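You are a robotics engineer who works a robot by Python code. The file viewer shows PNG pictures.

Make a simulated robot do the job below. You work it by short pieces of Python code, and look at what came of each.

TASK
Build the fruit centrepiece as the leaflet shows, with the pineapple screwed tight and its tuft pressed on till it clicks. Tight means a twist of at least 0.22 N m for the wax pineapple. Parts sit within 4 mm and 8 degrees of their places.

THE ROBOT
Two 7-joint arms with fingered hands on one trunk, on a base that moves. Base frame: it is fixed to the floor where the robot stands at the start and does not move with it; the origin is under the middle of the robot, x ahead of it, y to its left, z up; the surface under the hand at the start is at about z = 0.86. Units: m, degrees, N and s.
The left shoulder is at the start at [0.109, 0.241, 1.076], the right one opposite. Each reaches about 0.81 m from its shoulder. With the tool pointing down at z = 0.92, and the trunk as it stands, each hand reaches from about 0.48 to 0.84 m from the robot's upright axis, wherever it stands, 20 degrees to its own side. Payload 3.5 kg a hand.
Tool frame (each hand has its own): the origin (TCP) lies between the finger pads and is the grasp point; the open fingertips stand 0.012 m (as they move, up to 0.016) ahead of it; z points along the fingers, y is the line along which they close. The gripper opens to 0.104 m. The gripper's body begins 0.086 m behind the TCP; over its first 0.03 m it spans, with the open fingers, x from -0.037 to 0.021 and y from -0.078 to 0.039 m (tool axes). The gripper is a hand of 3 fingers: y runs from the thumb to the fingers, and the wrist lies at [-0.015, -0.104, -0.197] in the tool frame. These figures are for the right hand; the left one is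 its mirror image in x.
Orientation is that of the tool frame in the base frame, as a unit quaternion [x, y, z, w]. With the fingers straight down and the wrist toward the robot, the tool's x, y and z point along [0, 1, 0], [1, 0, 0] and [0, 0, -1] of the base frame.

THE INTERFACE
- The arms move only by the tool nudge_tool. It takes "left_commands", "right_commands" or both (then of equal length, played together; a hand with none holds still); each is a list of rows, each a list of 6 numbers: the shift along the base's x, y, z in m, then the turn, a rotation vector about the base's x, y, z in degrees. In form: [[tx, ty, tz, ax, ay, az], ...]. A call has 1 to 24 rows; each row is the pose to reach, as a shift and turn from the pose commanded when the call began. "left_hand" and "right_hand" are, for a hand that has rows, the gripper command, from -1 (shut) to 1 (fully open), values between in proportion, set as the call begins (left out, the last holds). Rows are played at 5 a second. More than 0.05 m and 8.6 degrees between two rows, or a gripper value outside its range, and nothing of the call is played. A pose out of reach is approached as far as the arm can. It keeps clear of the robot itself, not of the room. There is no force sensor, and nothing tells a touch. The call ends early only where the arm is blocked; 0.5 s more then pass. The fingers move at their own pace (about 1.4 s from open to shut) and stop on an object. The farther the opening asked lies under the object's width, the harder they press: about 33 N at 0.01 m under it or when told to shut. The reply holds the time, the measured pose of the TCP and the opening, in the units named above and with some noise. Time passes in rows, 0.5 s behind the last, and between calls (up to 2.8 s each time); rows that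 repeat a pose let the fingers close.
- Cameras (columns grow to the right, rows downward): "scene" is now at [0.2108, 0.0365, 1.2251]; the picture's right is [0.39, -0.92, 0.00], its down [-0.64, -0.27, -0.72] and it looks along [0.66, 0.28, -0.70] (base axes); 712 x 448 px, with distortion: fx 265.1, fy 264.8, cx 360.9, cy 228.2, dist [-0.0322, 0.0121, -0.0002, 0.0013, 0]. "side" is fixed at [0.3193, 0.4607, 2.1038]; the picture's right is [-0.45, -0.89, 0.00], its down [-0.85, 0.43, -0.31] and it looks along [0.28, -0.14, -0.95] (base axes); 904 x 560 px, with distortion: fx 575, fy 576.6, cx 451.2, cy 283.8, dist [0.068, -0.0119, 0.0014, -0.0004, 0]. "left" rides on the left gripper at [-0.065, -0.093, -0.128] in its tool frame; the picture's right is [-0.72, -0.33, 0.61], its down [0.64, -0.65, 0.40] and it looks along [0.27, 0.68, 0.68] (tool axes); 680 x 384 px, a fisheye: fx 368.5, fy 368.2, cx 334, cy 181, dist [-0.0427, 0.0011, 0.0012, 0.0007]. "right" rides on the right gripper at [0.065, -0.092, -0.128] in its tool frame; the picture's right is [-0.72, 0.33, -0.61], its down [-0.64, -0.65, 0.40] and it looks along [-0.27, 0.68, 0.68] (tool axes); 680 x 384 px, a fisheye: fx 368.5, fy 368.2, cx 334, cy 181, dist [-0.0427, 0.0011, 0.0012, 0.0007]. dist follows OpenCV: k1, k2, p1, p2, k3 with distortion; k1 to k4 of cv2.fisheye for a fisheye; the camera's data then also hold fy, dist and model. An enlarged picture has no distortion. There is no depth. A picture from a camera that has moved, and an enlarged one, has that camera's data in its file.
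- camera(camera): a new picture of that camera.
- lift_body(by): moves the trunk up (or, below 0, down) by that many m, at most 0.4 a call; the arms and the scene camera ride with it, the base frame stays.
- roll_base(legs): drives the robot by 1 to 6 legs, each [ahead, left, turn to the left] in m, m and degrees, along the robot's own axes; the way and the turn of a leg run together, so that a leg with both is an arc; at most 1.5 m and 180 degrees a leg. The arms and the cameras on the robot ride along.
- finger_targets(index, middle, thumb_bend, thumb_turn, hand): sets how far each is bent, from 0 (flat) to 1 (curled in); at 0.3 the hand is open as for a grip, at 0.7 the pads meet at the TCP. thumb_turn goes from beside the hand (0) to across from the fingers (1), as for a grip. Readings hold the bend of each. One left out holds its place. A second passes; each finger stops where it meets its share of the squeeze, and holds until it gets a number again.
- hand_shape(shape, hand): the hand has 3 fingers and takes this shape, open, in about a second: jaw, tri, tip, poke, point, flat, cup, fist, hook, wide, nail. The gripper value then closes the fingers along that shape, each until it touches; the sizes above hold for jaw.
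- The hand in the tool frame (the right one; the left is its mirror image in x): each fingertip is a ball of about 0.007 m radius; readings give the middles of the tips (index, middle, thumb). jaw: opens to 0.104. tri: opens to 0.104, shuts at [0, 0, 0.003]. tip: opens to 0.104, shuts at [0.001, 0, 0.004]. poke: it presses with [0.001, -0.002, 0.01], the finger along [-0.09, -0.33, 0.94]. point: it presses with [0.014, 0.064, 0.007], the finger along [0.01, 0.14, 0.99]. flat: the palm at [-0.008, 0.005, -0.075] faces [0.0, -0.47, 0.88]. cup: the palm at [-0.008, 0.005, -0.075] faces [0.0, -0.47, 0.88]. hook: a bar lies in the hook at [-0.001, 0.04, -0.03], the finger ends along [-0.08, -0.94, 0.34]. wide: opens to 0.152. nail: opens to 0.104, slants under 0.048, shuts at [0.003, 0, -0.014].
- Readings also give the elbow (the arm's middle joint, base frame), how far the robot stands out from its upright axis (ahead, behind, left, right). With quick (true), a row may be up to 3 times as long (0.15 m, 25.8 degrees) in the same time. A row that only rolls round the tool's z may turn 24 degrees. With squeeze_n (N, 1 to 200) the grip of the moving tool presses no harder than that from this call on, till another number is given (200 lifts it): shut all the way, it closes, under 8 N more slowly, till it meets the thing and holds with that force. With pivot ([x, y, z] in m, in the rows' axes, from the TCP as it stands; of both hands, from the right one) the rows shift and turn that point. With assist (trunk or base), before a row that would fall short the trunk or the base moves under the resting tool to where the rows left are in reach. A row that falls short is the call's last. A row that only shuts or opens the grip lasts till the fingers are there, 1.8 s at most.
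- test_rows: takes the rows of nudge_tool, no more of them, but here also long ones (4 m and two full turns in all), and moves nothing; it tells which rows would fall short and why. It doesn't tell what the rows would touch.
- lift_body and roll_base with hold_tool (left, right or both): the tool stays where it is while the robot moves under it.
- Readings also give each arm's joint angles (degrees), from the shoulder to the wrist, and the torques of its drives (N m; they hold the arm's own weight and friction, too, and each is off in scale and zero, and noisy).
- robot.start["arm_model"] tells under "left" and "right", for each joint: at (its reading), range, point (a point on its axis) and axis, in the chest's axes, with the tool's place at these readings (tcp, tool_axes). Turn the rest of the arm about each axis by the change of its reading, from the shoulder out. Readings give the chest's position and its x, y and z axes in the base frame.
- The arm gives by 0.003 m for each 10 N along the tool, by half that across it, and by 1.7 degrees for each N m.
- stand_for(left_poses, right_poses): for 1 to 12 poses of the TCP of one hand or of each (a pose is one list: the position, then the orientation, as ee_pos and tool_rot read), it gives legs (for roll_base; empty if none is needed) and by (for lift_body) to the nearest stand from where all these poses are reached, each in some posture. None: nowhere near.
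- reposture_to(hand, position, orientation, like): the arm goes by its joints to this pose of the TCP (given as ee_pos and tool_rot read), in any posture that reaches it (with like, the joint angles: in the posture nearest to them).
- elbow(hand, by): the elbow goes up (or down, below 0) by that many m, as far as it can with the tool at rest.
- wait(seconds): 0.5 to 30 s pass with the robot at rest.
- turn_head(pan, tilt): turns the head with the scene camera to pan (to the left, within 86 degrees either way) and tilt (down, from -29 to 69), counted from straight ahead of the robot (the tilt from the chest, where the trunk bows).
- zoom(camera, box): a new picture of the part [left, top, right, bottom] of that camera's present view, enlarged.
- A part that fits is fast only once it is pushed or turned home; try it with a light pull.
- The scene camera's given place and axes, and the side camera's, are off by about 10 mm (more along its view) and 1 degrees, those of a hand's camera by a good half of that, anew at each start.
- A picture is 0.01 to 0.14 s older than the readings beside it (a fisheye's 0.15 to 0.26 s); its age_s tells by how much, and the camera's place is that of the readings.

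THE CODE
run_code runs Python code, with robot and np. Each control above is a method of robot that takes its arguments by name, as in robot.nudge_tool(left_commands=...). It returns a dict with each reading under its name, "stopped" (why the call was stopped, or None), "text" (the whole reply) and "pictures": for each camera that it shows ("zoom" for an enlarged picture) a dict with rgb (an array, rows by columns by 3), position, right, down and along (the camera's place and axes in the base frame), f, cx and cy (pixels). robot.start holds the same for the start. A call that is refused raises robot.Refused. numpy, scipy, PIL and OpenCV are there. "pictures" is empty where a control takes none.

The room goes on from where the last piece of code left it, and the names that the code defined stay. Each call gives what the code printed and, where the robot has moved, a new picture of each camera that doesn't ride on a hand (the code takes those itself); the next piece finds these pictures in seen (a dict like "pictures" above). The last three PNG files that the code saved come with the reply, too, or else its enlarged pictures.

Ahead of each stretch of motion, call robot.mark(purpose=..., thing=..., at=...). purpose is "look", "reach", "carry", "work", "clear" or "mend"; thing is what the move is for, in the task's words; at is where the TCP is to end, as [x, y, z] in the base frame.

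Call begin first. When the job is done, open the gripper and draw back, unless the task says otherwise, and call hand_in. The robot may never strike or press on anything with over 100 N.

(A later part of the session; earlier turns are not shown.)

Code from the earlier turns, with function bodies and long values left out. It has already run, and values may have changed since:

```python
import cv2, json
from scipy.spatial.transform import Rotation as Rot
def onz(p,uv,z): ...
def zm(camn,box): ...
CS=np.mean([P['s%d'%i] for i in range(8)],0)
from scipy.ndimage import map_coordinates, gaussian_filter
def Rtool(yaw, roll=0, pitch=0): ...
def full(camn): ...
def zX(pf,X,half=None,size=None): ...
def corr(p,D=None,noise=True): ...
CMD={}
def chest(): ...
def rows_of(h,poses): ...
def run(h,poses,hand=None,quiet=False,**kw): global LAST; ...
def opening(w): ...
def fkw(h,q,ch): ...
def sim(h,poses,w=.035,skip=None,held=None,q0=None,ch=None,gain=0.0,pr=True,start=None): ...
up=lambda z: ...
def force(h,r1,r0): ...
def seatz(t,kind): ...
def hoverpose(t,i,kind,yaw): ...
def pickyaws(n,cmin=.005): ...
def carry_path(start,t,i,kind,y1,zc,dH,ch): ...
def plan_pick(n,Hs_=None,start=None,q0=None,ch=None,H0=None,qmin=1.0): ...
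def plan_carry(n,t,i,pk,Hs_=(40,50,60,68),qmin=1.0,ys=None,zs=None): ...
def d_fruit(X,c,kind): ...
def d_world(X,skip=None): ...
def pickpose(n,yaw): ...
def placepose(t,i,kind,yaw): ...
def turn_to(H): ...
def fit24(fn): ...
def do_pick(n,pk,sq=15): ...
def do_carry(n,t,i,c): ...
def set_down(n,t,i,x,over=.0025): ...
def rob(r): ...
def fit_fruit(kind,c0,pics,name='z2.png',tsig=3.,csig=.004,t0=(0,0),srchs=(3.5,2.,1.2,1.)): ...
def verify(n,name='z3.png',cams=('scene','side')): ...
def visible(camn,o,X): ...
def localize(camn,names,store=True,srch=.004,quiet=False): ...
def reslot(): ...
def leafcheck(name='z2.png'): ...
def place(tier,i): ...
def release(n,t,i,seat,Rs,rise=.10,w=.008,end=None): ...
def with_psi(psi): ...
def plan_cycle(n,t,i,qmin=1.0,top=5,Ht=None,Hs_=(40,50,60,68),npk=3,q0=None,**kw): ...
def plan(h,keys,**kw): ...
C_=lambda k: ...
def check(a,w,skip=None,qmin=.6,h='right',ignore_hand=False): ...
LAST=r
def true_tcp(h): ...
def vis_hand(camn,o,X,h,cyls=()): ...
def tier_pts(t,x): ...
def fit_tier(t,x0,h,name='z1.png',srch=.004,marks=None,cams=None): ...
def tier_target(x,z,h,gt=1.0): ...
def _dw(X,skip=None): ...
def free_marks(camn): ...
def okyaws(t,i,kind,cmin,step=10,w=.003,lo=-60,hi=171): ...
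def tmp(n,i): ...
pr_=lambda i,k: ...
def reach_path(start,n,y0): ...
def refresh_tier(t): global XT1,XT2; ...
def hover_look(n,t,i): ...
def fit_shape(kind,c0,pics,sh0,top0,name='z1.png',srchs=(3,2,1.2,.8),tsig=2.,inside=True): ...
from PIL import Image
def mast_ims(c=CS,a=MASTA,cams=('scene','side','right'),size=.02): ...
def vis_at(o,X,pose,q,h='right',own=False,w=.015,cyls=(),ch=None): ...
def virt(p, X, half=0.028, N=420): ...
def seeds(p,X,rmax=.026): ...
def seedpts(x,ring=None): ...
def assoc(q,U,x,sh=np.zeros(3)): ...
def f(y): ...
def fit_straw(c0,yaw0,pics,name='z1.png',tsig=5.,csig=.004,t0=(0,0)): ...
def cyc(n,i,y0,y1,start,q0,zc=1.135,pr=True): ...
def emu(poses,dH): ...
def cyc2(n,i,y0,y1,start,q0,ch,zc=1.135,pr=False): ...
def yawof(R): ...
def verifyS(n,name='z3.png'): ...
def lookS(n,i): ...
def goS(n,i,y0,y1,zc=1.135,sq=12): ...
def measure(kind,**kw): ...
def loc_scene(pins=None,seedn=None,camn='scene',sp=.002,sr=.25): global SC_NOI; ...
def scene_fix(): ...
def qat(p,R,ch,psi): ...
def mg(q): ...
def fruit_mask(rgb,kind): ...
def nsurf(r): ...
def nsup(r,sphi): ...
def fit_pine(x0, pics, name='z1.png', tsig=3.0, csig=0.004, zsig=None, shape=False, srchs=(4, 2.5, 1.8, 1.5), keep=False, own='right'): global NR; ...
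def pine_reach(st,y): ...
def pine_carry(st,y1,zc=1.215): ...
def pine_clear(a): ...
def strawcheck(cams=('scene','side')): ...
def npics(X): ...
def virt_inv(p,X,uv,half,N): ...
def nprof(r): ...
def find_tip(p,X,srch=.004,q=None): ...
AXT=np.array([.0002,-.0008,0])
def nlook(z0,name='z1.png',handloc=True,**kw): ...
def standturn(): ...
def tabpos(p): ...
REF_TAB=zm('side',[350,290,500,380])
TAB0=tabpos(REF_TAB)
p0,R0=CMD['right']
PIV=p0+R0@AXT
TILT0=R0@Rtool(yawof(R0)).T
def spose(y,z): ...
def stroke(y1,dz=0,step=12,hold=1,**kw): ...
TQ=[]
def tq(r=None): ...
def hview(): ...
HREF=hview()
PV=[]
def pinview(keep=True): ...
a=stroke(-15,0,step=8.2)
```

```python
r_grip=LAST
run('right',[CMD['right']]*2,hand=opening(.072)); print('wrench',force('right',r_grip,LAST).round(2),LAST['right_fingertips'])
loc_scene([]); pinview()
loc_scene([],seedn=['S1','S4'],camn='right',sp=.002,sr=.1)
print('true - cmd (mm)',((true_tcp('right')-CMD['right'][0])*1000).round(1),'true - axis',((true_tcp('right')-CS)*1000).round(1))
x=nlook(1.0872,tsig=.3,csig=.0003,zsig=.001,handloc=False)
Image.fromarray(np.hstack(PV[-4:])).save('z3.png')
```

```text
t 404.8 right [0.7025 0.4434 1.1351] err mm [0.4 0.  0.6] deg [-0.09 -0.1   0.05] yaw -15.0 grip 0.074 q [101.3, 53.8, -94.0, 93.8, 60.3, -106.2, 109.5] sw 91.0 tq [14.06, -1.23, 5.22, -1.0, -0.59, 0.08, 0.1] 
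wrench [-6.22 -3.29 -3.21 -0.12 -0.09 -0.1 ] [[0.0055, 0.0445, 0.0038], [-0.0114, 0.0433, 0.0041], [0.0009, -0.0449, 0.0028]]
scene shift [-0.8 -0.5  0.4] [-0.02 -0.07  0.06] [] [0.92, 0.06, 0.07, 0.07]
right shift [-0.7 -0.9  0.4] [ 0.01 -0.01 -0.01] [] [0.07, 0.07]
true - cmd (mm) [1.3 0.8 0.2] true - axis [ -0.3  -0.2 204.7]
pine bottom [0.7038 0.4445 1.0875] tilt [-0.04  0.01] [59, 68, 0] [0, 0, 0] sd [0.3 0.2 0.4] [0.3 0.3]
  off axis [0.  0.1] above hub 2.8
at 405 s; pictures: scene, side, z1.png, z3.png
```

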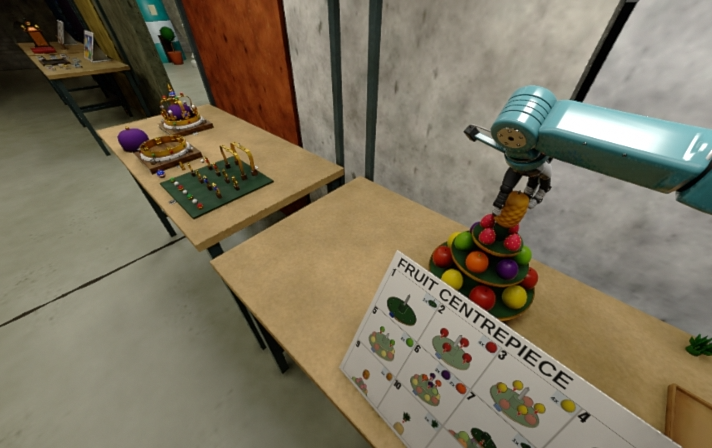

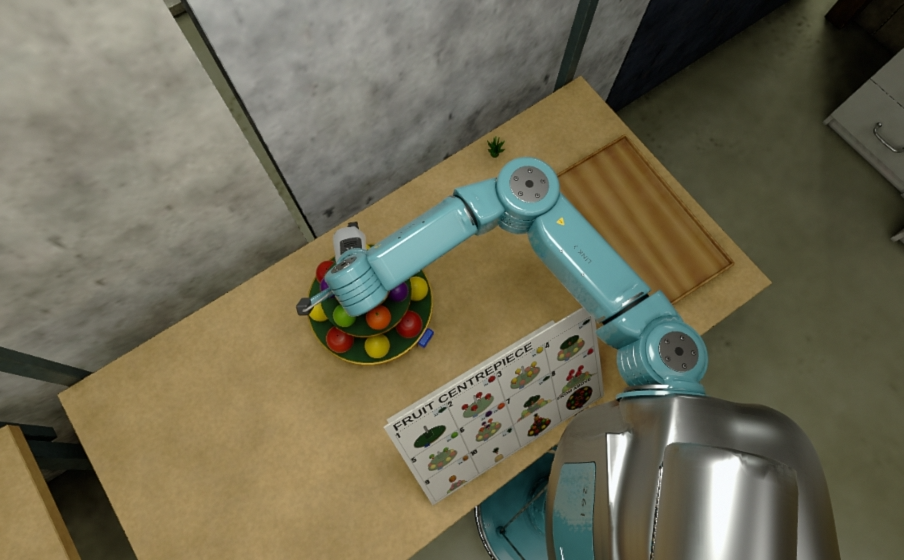

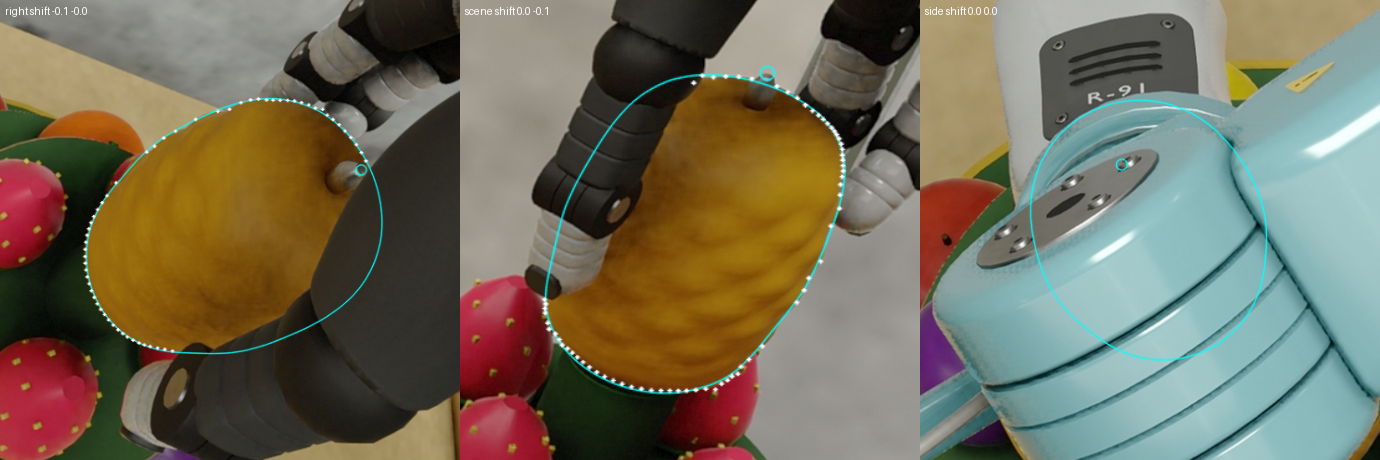

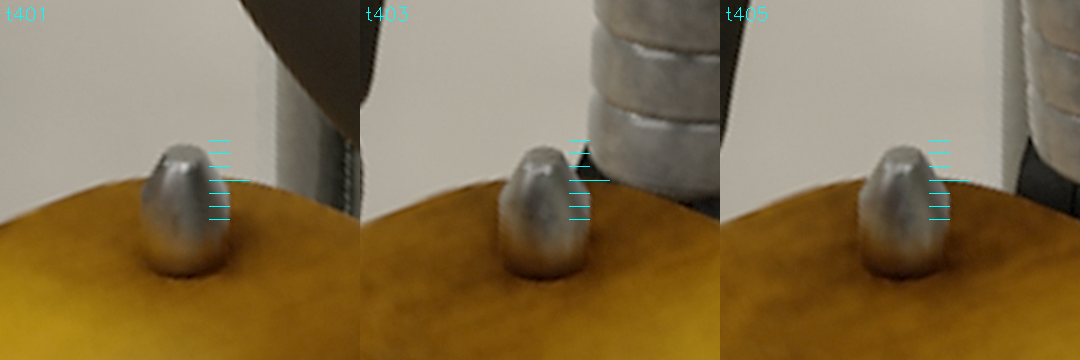

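```python
print(LAST['t'],LAST['right_grip_width'],CMD['right'][0],yawof(CMD['right'][1]))
AXT=np.array([-.0019,-.002,0]); PIV=np.r_[CS[:2],0]; ZG=1.0872+.048
def swing(y1=140,z=None):
    p0,R0=CMD['right']; y0=yawof(TILT0.T@R0); D=y1-11-y0; n=int(np.ceil(D/17))+1
    w=np.minimum(1,np.arange(1,n+1)*.4); w[-1]=.75; u=np.cumsum(w)/w.sum(); pe=spose(y1,z or ZG)[0]
    a=[(p0,TILT0@Rtool(y0+D*k)) for k in u]+[(p0+.6*(pe-p0),TILT0@Rtool(y1-3.5)),spose(y1,z or ZG)]
    return a
def pinshift(i=-1,j=0):
    A=cv2.cvtColor(PV[j],cv2.COLOR_RGB2Lab).astype(np.float32); B=cv2.cvtColor(PV[i],cv2.COLOR_RGB2Lab).astype(np.float32)
    T=A[205:292,135:208]; W=B[185:340,120:223]; C=cv2.matchTemplate(W,T,cv2.TM_CCOEFF_NORMED); y,x_=np.unravel_index(C.argmax(),C.shape)
    dy=y+(.5*(C[y-1,x_]-C[y+1,x_])/(C[y-1,x_]-2*C[y,x_]+C[y+1,x_]) if 0<y<C.shape[0]-1 else 0)-20
    return round(float(dy/13.2),2),int(x_-15),round(float(C.max()),2)
print([pinshift(i) for i in range(len(PV))])
a=swing(140); sim('right',a,.036); print(robot.test_rows(right_commands=rows_of('right',a))['text'][:120])
run('right',a); r_open=LAST
run('right',[CMD['right']],hand=-1,squeeze_n=12); print('grip',LAST['right_fingertips'],'wrench',force('right',LAST,r_open).round(2))
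HREF=hview()
a=stroke(-15,-.0005,step=8.3); check(a,.029); run('right',a); r_grip=LAST
print('stand',standturn(),'Jz',tq()); loc_scene([]); pinview(); print('pin down',pinshift())
Image.fromarray(np.hstack([HREF,hview()])).save('z2.png'); Image.fromarray(np.hstack(PV[-4:])).save('z3.png')
```

```text
404.8 0.074 [0.7021 0.4434 1.1345] -14.999769439293528
[(0.0, 0, 1.0), (0.16, -7, 0.71), (0.15, -5, 0.7)]
n 12 hand 0.037 leaf 0.174 arm 0.119 margin 12(j6) err 0.000 dq 26 psi 86..92 end 86 L 0.542 [ 96.  56. -87.  55. 125. -89. -80.]
every row is in reach
right fingertips at the last pose, as now bent (base frame): [[0.664, 0.468, 1.133], [0.675, 0.481
t 407.7 right [0.7007 0.4441 1.1363] err mm [-0.3 -0.2  1.1] deg [0.24 0.02 0.05] yaw 140.1 grip 0.074 q [96.6, 56.2, -86.3, 54.8, 124.7, -89.3, -79.8] sw 84.0 tq [14.56, -0.84, 4.29, -0.11, 0.36, 0.38, 0.11] 
t 409.5 right [0.7003 0.4445 1.1361] err mm [-0.7  0.2  0.9] deg [ 0.18 -0.13  0.05] yaw 140.1 grip 0.0466 q [96.6, 56.2, -86.3, 55.0, 124.6, -89.2, -79.6] sw 84.0 tq [14.24, -0.17, 4.33, -0.88, 0.34, 0.21, 0.05] 
grip [[0.0054, 0.0262, 0.0043], [-0.0113, 0.0286, 0.0039], [-0.0001, -0.0361, 0.003]] wrench [ 2.49 -0.66 -0.1   0.03  0.52  0.22]
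n 21 hand 0.037 leaf 0.175 arm 0.116 margin 11(j6) err 0.000 dq 13 psi 86..94 end 94 L 0.440 [ 105.   53.  -98.   93.   62. -104.  110.]
t 413.9 right [0.7076 0.4448 1.1364] err mm [ 1.4 -0.9  1.7] deg [ 0.03 -0.45 -0.12] yaw -15.1 grip 0.0426 q [103.1, 53.5, -96.1, 93.0, 60.6, -105.2, 109.5] sw 93.0 tq [12.4, -2.08, 5.34, -0.27, 0.16, -0.03, 0.06] 
stand (np.float64(-0.01), np.float64(0.99)) Jz [-0.   -0.99  0.1   1.    0.02  0.57 -0.8 ]
scene shift [-0.7 -0.5  0.5] [-0.02 -0.08  0.05] [] [0.92, 0.07, 0.08, 0.08]
pin down (0.49, -15, 0.73)
at 414 s; pictures: scene, side, z2.png, z3.png
```

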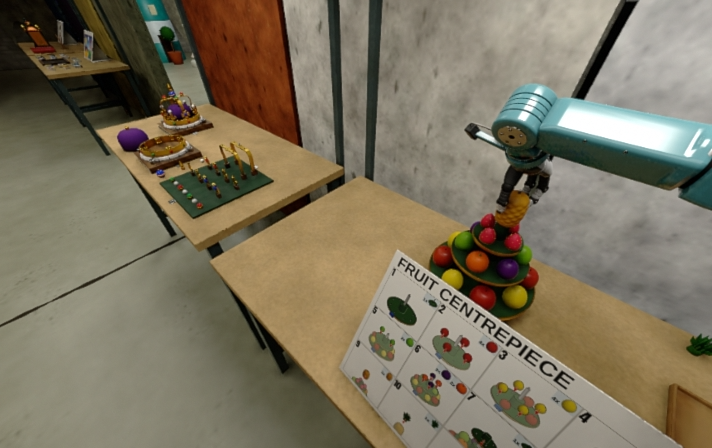

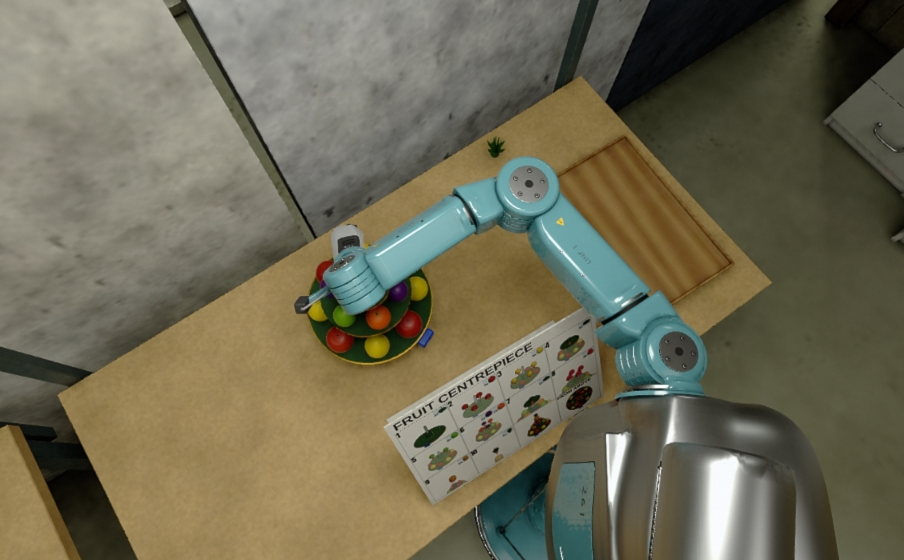

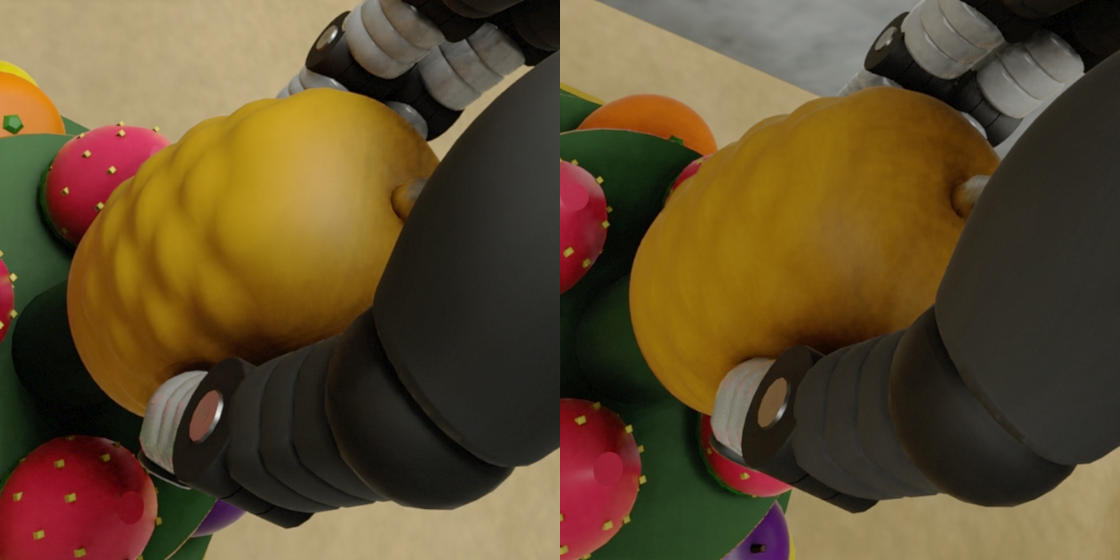

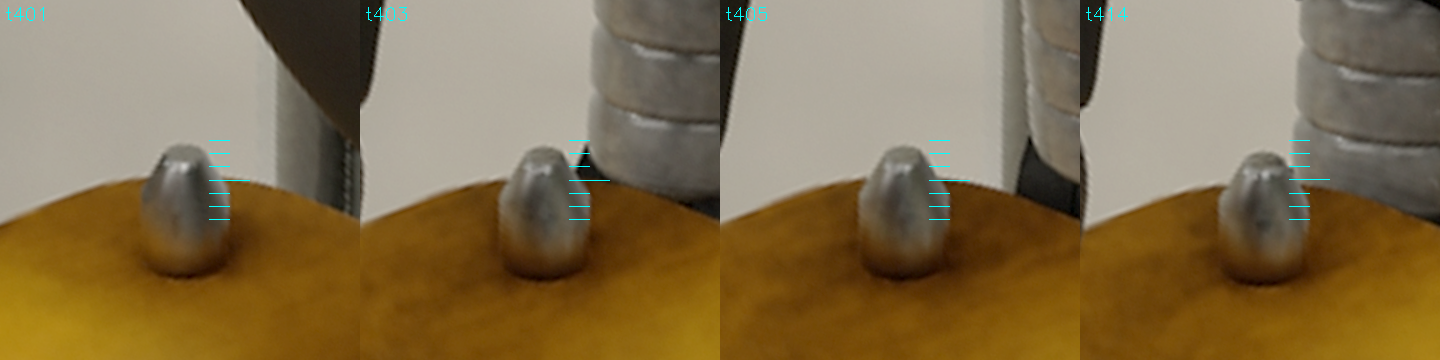

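```python
def pinz(i=-1):
    G=gaussian_filter(PV[i].astype(float).mean(2),1.2); c=G[:,174:192].mean(1); g=c[1:]-c[:-1]
    y=138+np.argmin(g[138:200]); top=y+.5+.5*(g[y-1]-g[y+1])/(g[y-1]-2*g[y]+g[y+1])
    y0=int(top)+120; y=y0+np.argmax(g[y0:y0+25]); bot=y+.5+.5*(g[y-1]-g[y+1])/(g[y-1]-2*g[y]+g[y+1])
    return np.array([top-144,bot-280])/13.2
print([pinz(i).round(2) for i in range(len(PV))])
TURN=[305]
def cycle(sq=9,y1=-15):
    global ZG,r_grip,r_open,HREF
    z0=pinz(); ZG-=.0004
    run('right',[CMD['right']]+swing(140),hand=opening(.072),quiet=True); r_open=LAST; assert LAST['right_grip_width']>.066
    run('right',[CMD['right']],hand=-1,squeeze_n=sq,quiet=True); assert LAST['right_grip_width']<.056; HREF=hview()
    a=stroke(y1,-.0005,step=8.3); run('right',a); r_grip=LAST; TURN[0]+=140-y1
    st=standturn(); tq(); loc_scene([]); pinview(); d=pinz()-z0; print('turned',TURN[0],'stand',st,'pin down',d.round(2),'total',pinz().round(2))
    return d.mean()>.32 and abs(st[0])<.5
ok=cycle()
if ok: ok=cycle()
print(ok); Image.fromarray(np.hstack([HREF,hview()])).save('z2.png'); Image.fromarray(np.hstack(PV[-4:])).save('z3.png')
```

```text
[array([2.02, 1.87]), array([0.23, 0.12]), array([0.17, 0.06]), array([0.63, 0.49])]
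t 423.5 right [0.7091 0.4464 1.1371] err mm [2.9 0.7 2.8] deg [ 0.41 -0.01  0.3 ] yaw -14.7 grip 0.0448 q [104.5, 53.6, -97.8, 92.9, 61.8, -104.0, 109.4] sw 93.0 tq [11.79, -2.61, 5.03, -0.42, 0.16, 0.15, 0.08] 
scene shift [-0.7 -0.5  0.5] [-0.03 -0.09  0.05] [] [0.91, 0.07, 0.08, 0.08]
turned 460 stand (np.float64(-0.01), np.float64(1.0)) pin down [0.43 0.43] total [1.06 0.92]
t 433.3 right [0.7078 0.445  1.1357] err mm [ 1.6 -0.7  1.8] deg [-0.11 -0.26  0.05] yaw -15.0 grip 0.0436 q [103.2, 53.2, -97.0, 92.6, 61.0, -104.6, 109.5] sw 93.0 tq [12.44, -3.01, 4.9, -0.22, 0.19, 0.45, 0.13] 
scene shift [-0.7 -0.4  0.3] [-0.   -0.08  0.08] [] [0.93, 0.05, 0.04, 0.07]
turned 615 stand (np.float64(-0.01), np.float64(1.0)) pin down [0.43 0.4 ] total [1.49 1.33]
True
at 433 s; pictures: scene, side, z2.png, z3.png
```

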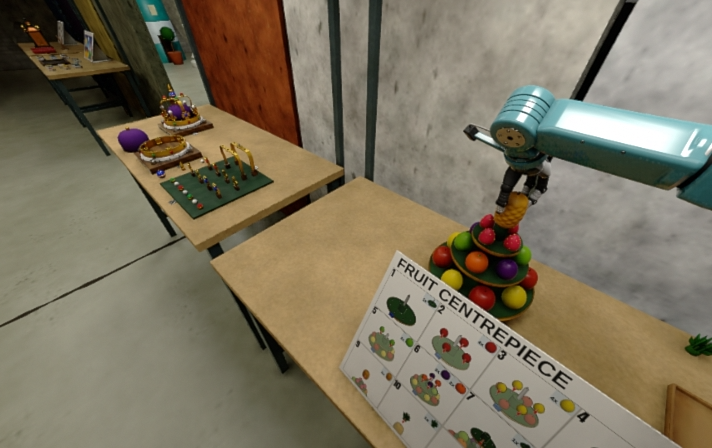

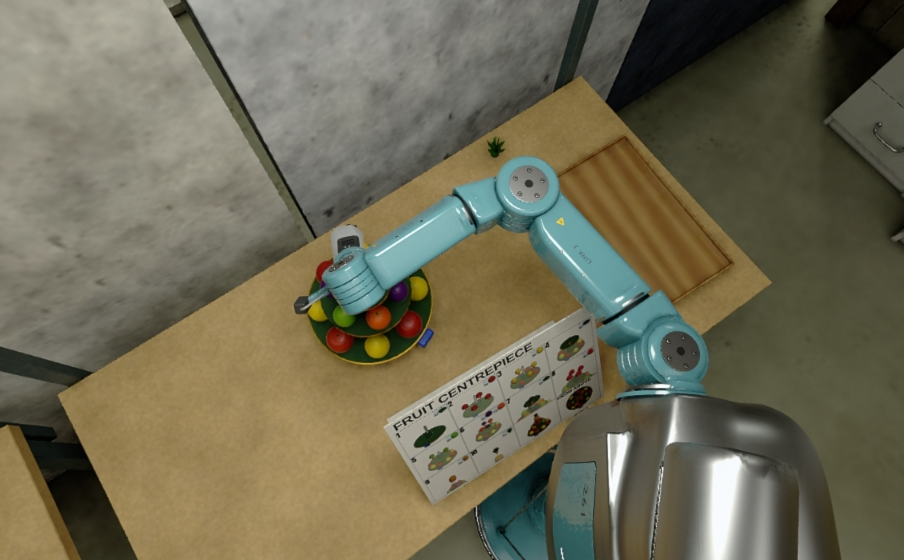

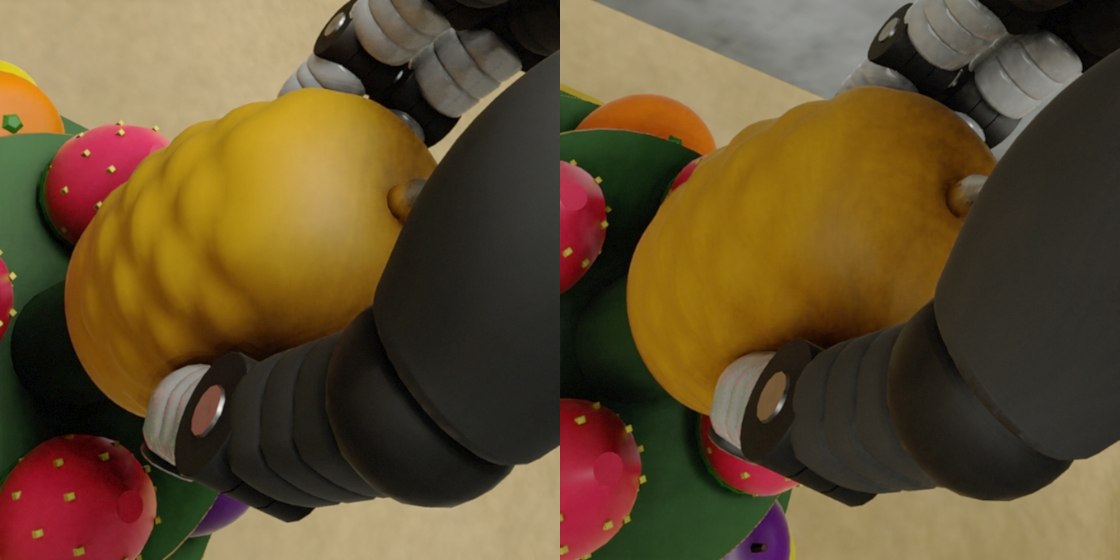

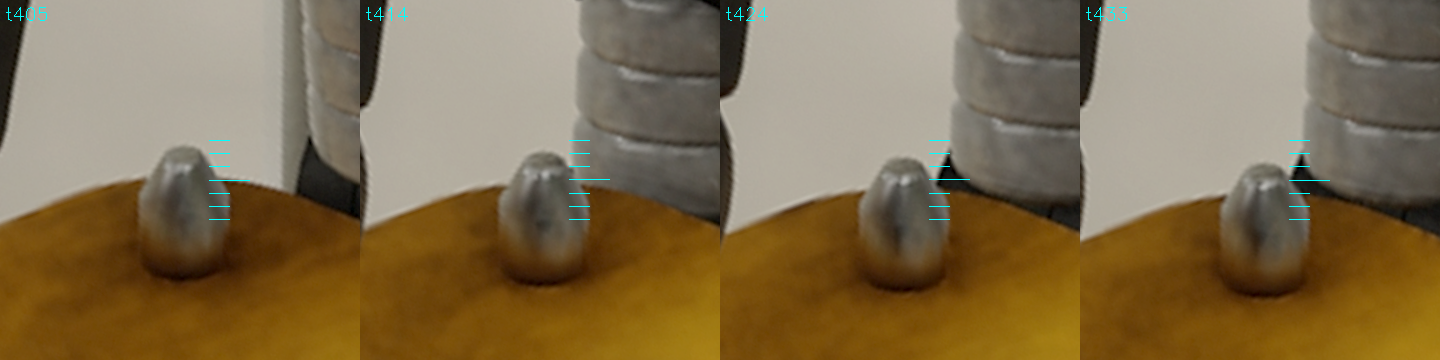

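```python
def regrip(sq=9,y=140):
    global r_open,HREF,ZG
    ZG-=.0004
    run('right',[CMD['right']]+swing(y),hand=opening(.072),quiet=True); r_open=LAST; assert LAST['right_grip_width']>.066
    run('right',[CMD['right']],hand=-1,squeeze_n=sq,quiet=True); assert LAST['right_grip_width']<.056; HREF=hview()
def part(y1):
    global r_grip
    y0=yawof(TILT0.T@CMD['right'][1]); z0=pinz()
    run('right',stroke(y1,-.001*(y0-y1)/360,step=8.3)); r_grip=LAST; TURN[0]+=y0-y1
    st=standturn(); tq(); loc_scene([]); pinview(); d=pinz()-z0; print('turned %.0f'%TURN[0],'stand',st,'pin down',d.round(2),'expected %.2f'%((y0-y1)/360),'total',pinz().round(2))
    return d.mean()>(y0-y1)/360-.1 and abs(st[0])<.5
regrip()
ok=part(58)
if ok: ok=part(-15)
print(ok); Image.fromarray(np.hstack([HREF,hview()])).save('z2.png'); Image.fromarray(np.hstack(PV[-4:])).save('z3.png')
```

```text
t 441.2 right [0.7028 0.4477 1.1358] err mm [-0.4  0.6  2. ] deg [ 0.21 -0.05 -0.05] yaw 58.0 grip 0.0446 q [102.9, 73.4, -95.1, 101.3, 73.3, -61.2, 34.7] sw 87.0 tq [10.77, -1.33, 5.51, -0.83, -0.33, 0.08, 0.07] 
scene shift [-0.9  0.   0.3] [ 0.01 -0.08  0.01] [] [0.91, 0.04, 0.09]
turned 697 stand (np.float64(0.01), np.float64(1.0)) pin down [2.16 1.64] expected 0.23 total [3.65 2.97]
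t 443.6 right [0.7078 0.4466 1.1357] err mm [1.6 0.9 2.1] deg [ 0.3  -0.24 -0.12] yaw -15.1 grip 0.0445 q [104.2, 53.4, -98.7, 92.9, 61.6, -103.5, 110.3] sw 93.0 tq [13.48, -1.8, 5.92, -0.31, -0.18, 0.17, 0.09] 
scene shift [-0.9 -0.   0.2] [ 0.01 -0.08  0.02] [] [0.93, 0.04, 0.08]
turned 770 stand (np.float64(-0.01), np.float64(1.0)) pin down [-1.75 -1.19] expected 0.20 total [1.9  1.78]
False
at 444 s; pictures: scene, side, z2.png, z3.png
```

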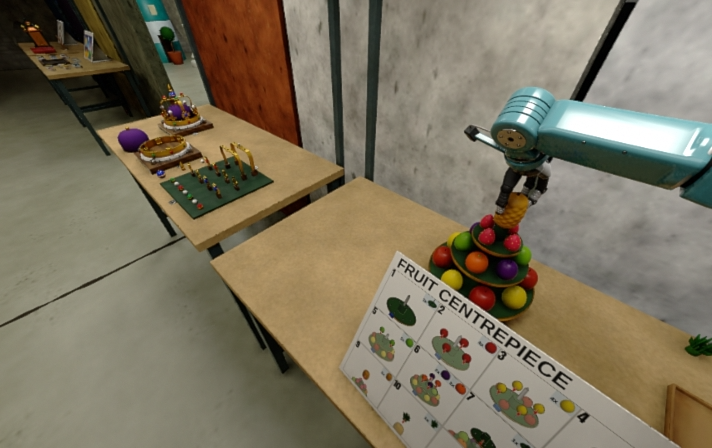

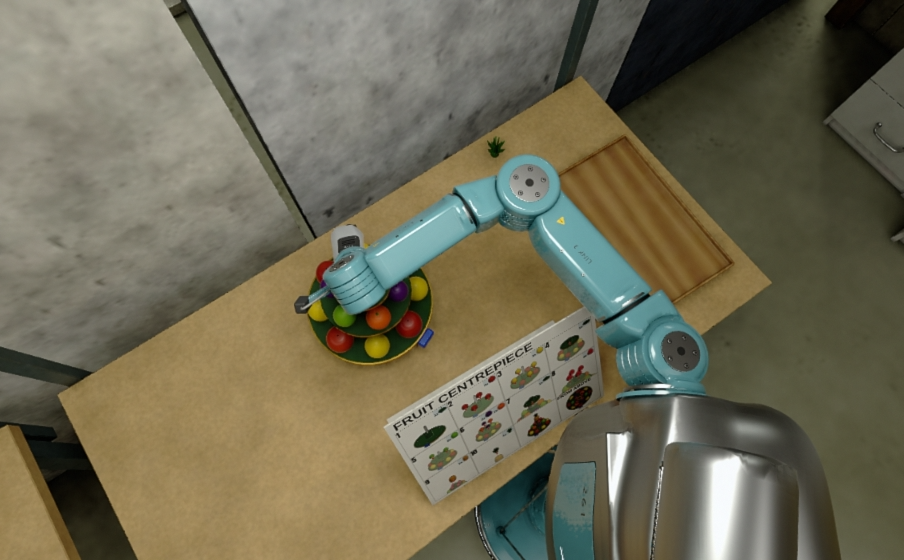

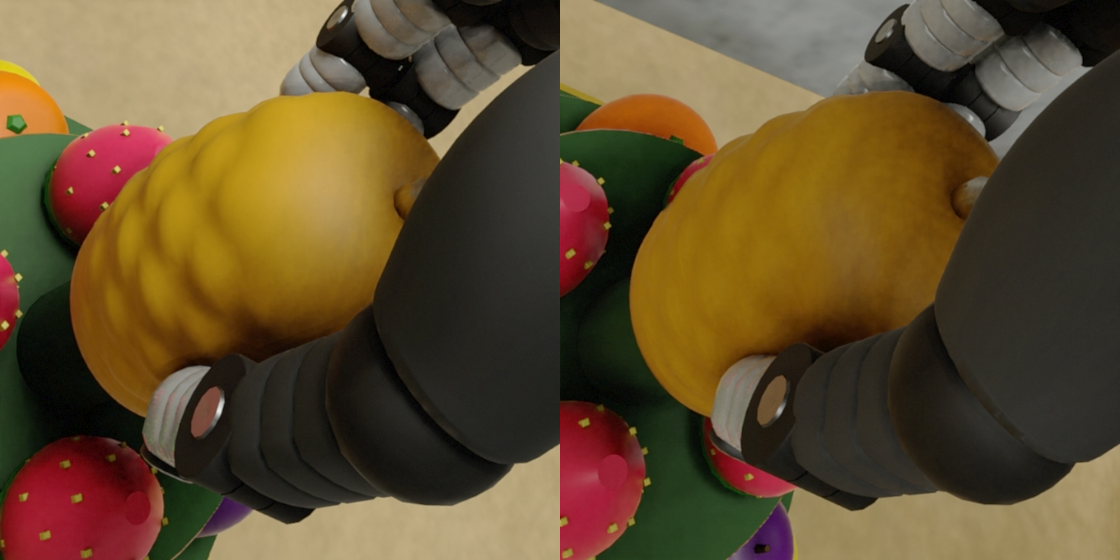

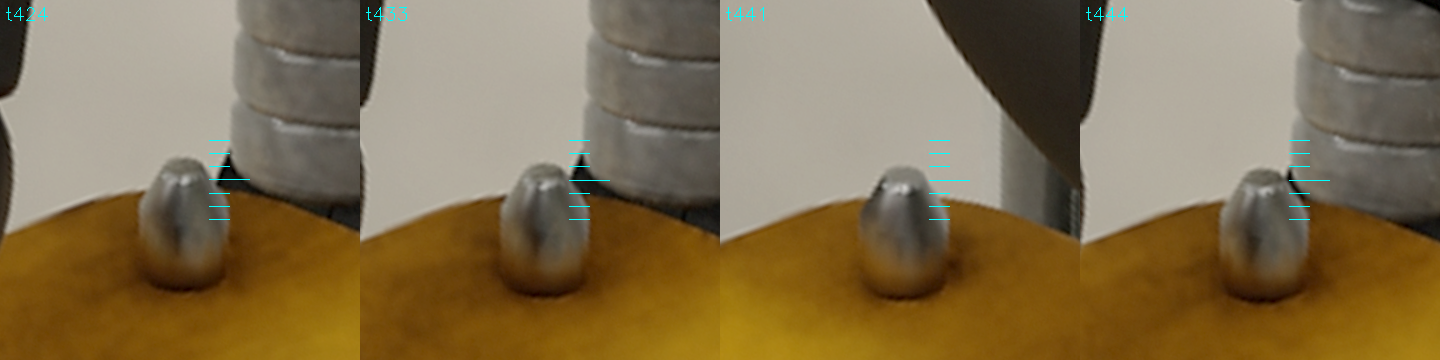

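```python
def pinz(i=-1):
    G=gaussian_filter(PV[i].astype(float).mean(2),1.2); c=G[:,174:192].mean(1); g=c[1:]-c[:-1]
    y=138+np.argmax(c[138:215]<c[125:138].mean()-12); y=y-3+np.argmin(g[y-3:y+4]); top=y+.5+.5*(g[y-1]-g[y+1])/(g[y-1]-2*g[y]+g[y+1])
    y0=int(top)+124; y=y0+np.argmax(g[y0:y0+20]); bot=y+.5+.5*(g[y-1]-g[y+1])/(g[y-1]-2*g[y]+g[y+1])
    return np.array([top-144,bot-280])/13.2
print([pinz(i).round(2).tolist() for i in range(len(PV))])
regrip()
ok=part(58)
if ok: ok=part(-15)
print(ok); Image.fromarray(np.hstack([HREF,hview()])).save('z2.png'); Image.fromarray(np.hstack(PV[-4:])).save('z3.png')
```

```text
[[0.05, -0.07], [0.23, 0.12], [0.17, 0.06], [0.63, 0.49], [1.06, 0.92], [1.49, 1.33], [1.71, 1.58], [1.9, 1.78]]
t 451.8 right [0.7027 0.4468 1.1339] err mm [-0.5 -0.3  0.5] deg [ 0.1  -0.02  0.2 ] yaw 58.2 grip 0.0441 q [104.8, 73.4, -97.6, 101.4, 73.6, -60.5, 34.9] sw 89.0 tq [9.97, -1.52, 5.73, -1.28, -0.19, 0.55, 0.06] 
scene shift [-0.9 -0.1  0.4] [-0.02 -0.07 -0.02] [] [0.93, 0.06, 0.08]
turned 852 stand (np.float64(0.01), np.float64(1.0)) pin down [0.23 0.24] expected 0.23 total [2.13 2.02]
t 454.2 right [0.7072 0.4467 1.1349] err mm [1.  1.  1.7] deg [ 0.16 -0.06  0.21] yaw -14.8 grip 0.0442 q [105.5, 53.2, -100.7, 92.8, 62.7, -102.6, 110.5] sw 95.0 tq [13.61, -1.92, 4.76, -0.5, -0.02, -0.23, -0.07] 
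scene shift [-0.8  0.1  0.3] [-0.   -0.07 -0.01] [] [0.94, 0.05, 0.99]
turned 925 stand (np.float64(-0.01), np.float64(1.0)) pin down [0.23 0.19] expected 0.20 total [2.36 2.2 ]
True
at 454 s; pictures: scene, side, z2.png, z3.png
```

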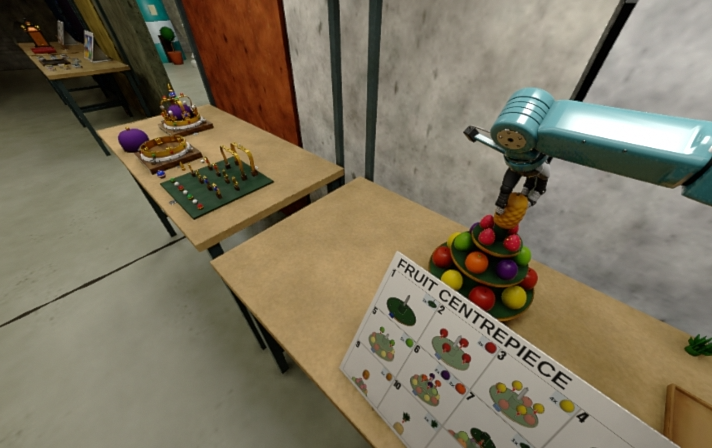

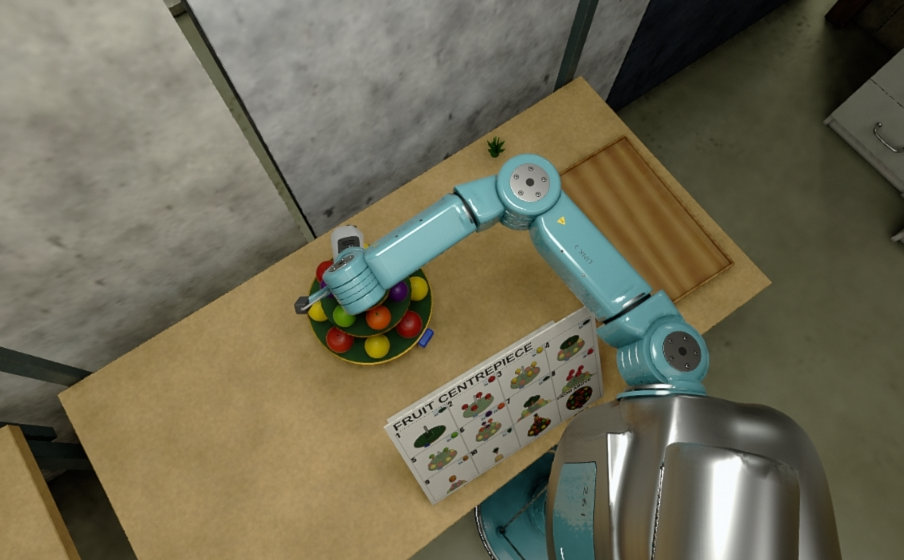

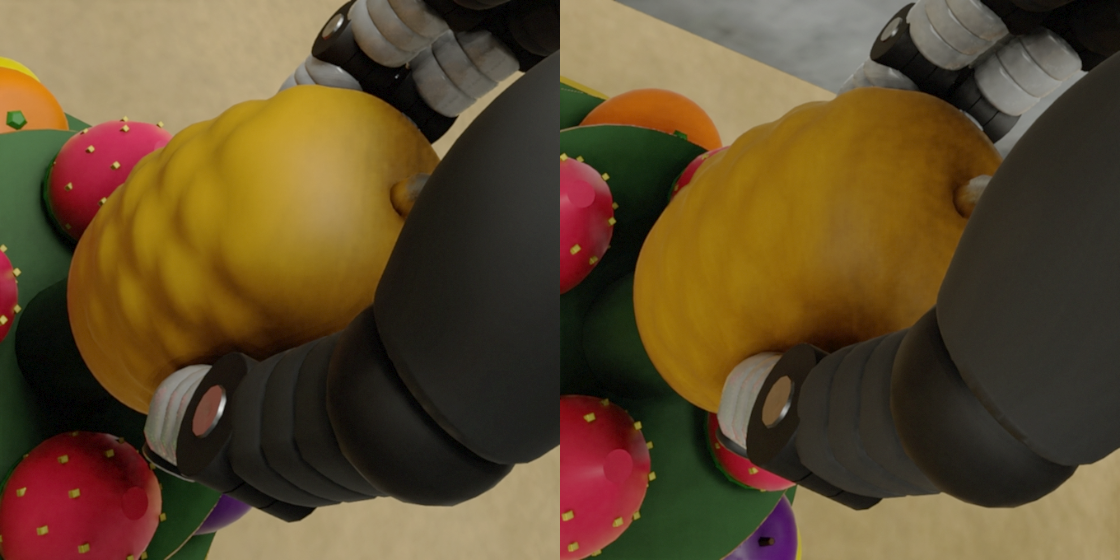

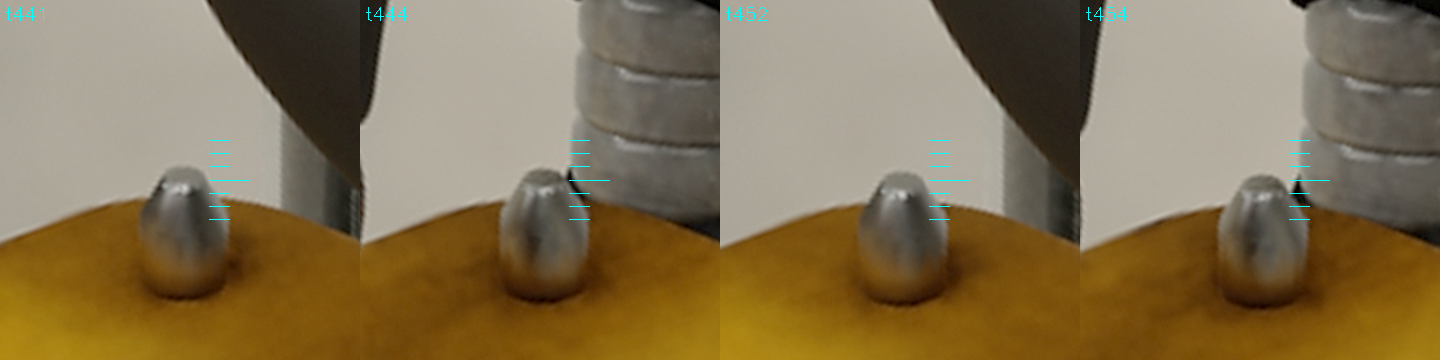

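```python
regrip(); print('open',r_open['right_joint torques'],'closed',LAST['right_joint torques'])
ok=part(98); H1=hview(); print('wrench vs open',force('right',LAST,r_open).round(2))
if ok: ok=part(58)
print(ok); Image.fromarray(np.hstack([HREF,H1,hview()])).save('z2.png'); Image.fromarray(np.hstack(PV[-4:])).save('z3.png')
```

```text
open [14.56, -1.44, 4.17, -0.69, 0.38, 0.32, 0.11] closed [13.74, 0.38, 4.37, -1.03, 0.24, 0.21, 0.05]
t 461.8 right [0.7009 0.4459 1.1349] err mm [-0.7 -0.2  1.8] deg [ 0.04 -0.04  0.02] yaw 98.0 grip 0.0437 q [102.1, 71.1, -94.8, 84.5, 109.2, -59.9, -28.5] sw 87.0 tq [11.3, 0.14, 5.0, -0.81, -0.14, 0.3, 0.17] 
scene shift [-0.8 -0.   0.4] [-0.01 -0.07 -0.  ] [] [0.92, 0.05, 0.1]
turned 967 stand (np.float64(0.01), np.float64(1.0)) pin down [0.1  0.15] expected 0.12 total [2.46 2.35]
wrench vs open [-0.58 -2.43 -3.3   0.58 -0.43 -0.47]
t 463.4 right [0.7039 0.4488 1.1352] err mm [0.7 1.7 2.2] deg [0.36 0.03 0.2 ] yaw 58.2 grip 0.0426 q [104.8, 73.6, -97.2, 101.5, 73.8, -60.5, 34.6] sw 88.0 tq [9.23, -1.06, 4.82, -0.57, -0.05, 0.13, 0.04] 
scene shift [-0.9 -0.   0.3] [-0.01 -0.08 -0.01] [] [0.91, 0.05, 0.09]
turned 1007 stand (np.float64(0.01), np.float64(1.0)) pin down [0.11 0.06] expected 0.11 total [2.57 2.41]
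True
at 463 s; pictures: scene, side, z2.png, z3.png
```

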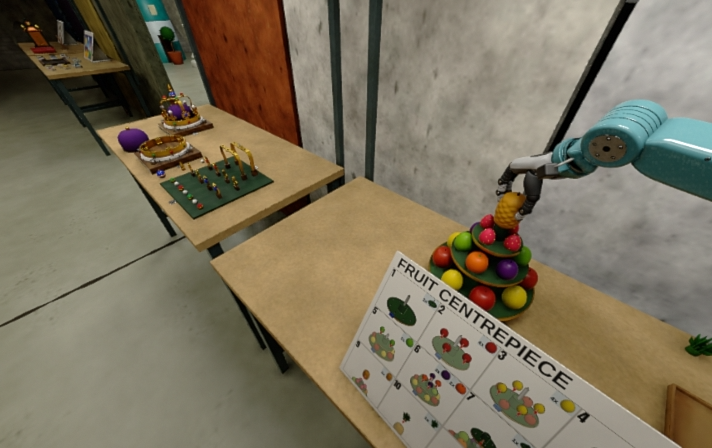

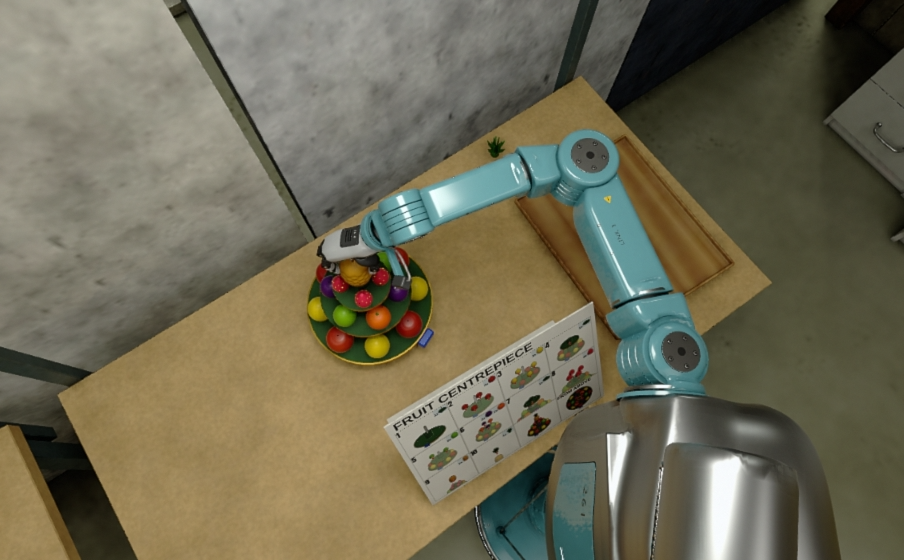

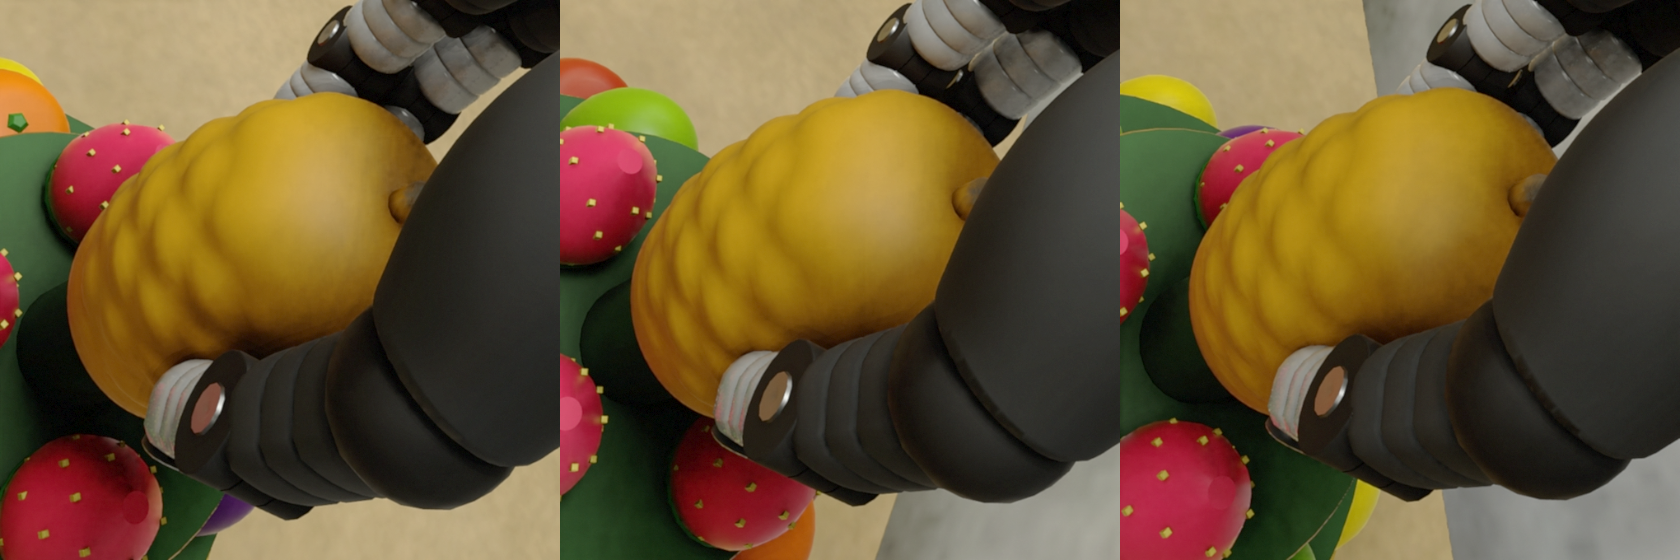

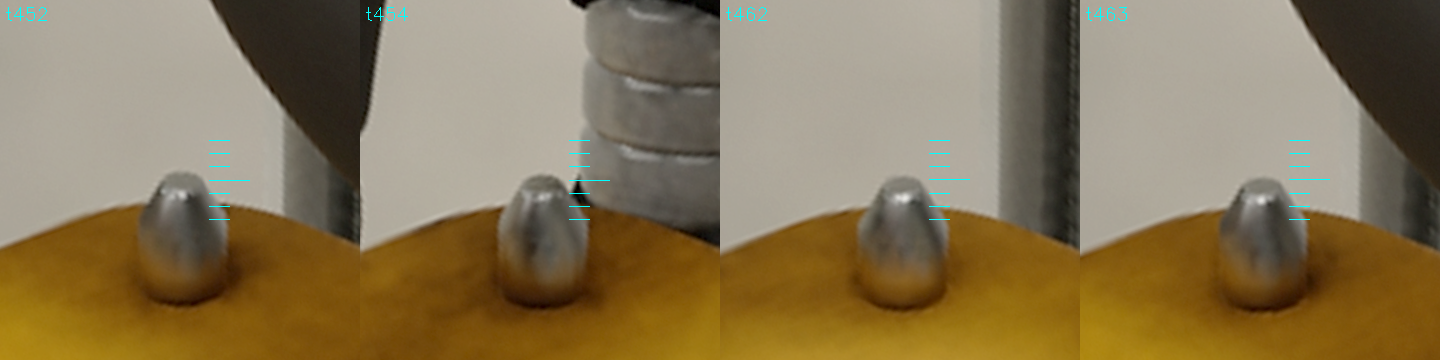

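```python
H1=hview(); ok=part(-15)
print(ok,[(round(t[0]),t[2]) for t in TQ if abs(t[0]+15)<2]); Image.fromarray(np.hstack([HREF,H1,hview()])).save('z2.png'); Image.fromarray(np.hstack(PV[-4:])).save('z3.png')
```

```text
t 465.8 right [0.7065 0.4448 1.1354] err mm [ 0.3 -0.9  2.6] deg [ 0.05 -0.29 -0.11] yaw -15.1 grip 0.0426 q [107.2, 52.9, -102.8, 93.0, 63.5, -102.3, 111.2] sw 97.0 tq [12.16, -2.75, 4.74, -0.68, 0.28, -0.27, -0.07] 
scene shift [-0.8 -0.1  0.5] [-0.01 -0.07 -0.01] [] [0.92, 0.05, 0.07]
turned 1080 stand (np.float64(-0.02), np.float64(1.0)) pin down [0.17 0.19] expected 0.20 total [2.74 2.6 ]
True [(-15, [11.06, -1.81, 4.28, 0.32, 0.96, -0.64, -0.14]), (-15, [12.4, -2.08, 5.34, -0.27, 0.16, -0.03, 0.06]), (-15, [11.79, -2.61, 5.03, -0.42, 0.16, 0.15, 0.08]), (-15, [12.44, -3.01, 4.9, -0.22, 0.19, 0.45, 0.13]), (-15, [13.48, -1.8, 5.92, -0.31, -0.18, 0.17, 0.09]), (-15, [13.61, -1.92, 4.76, -0.5, -0.02, -0.23, -0.07]), (-15, [12.16, -2.75, 4.74, -0.68, 0.28, -0.27, -0.07])]
at 466 s; pictures: scene, side, z2.png, z3.png
```

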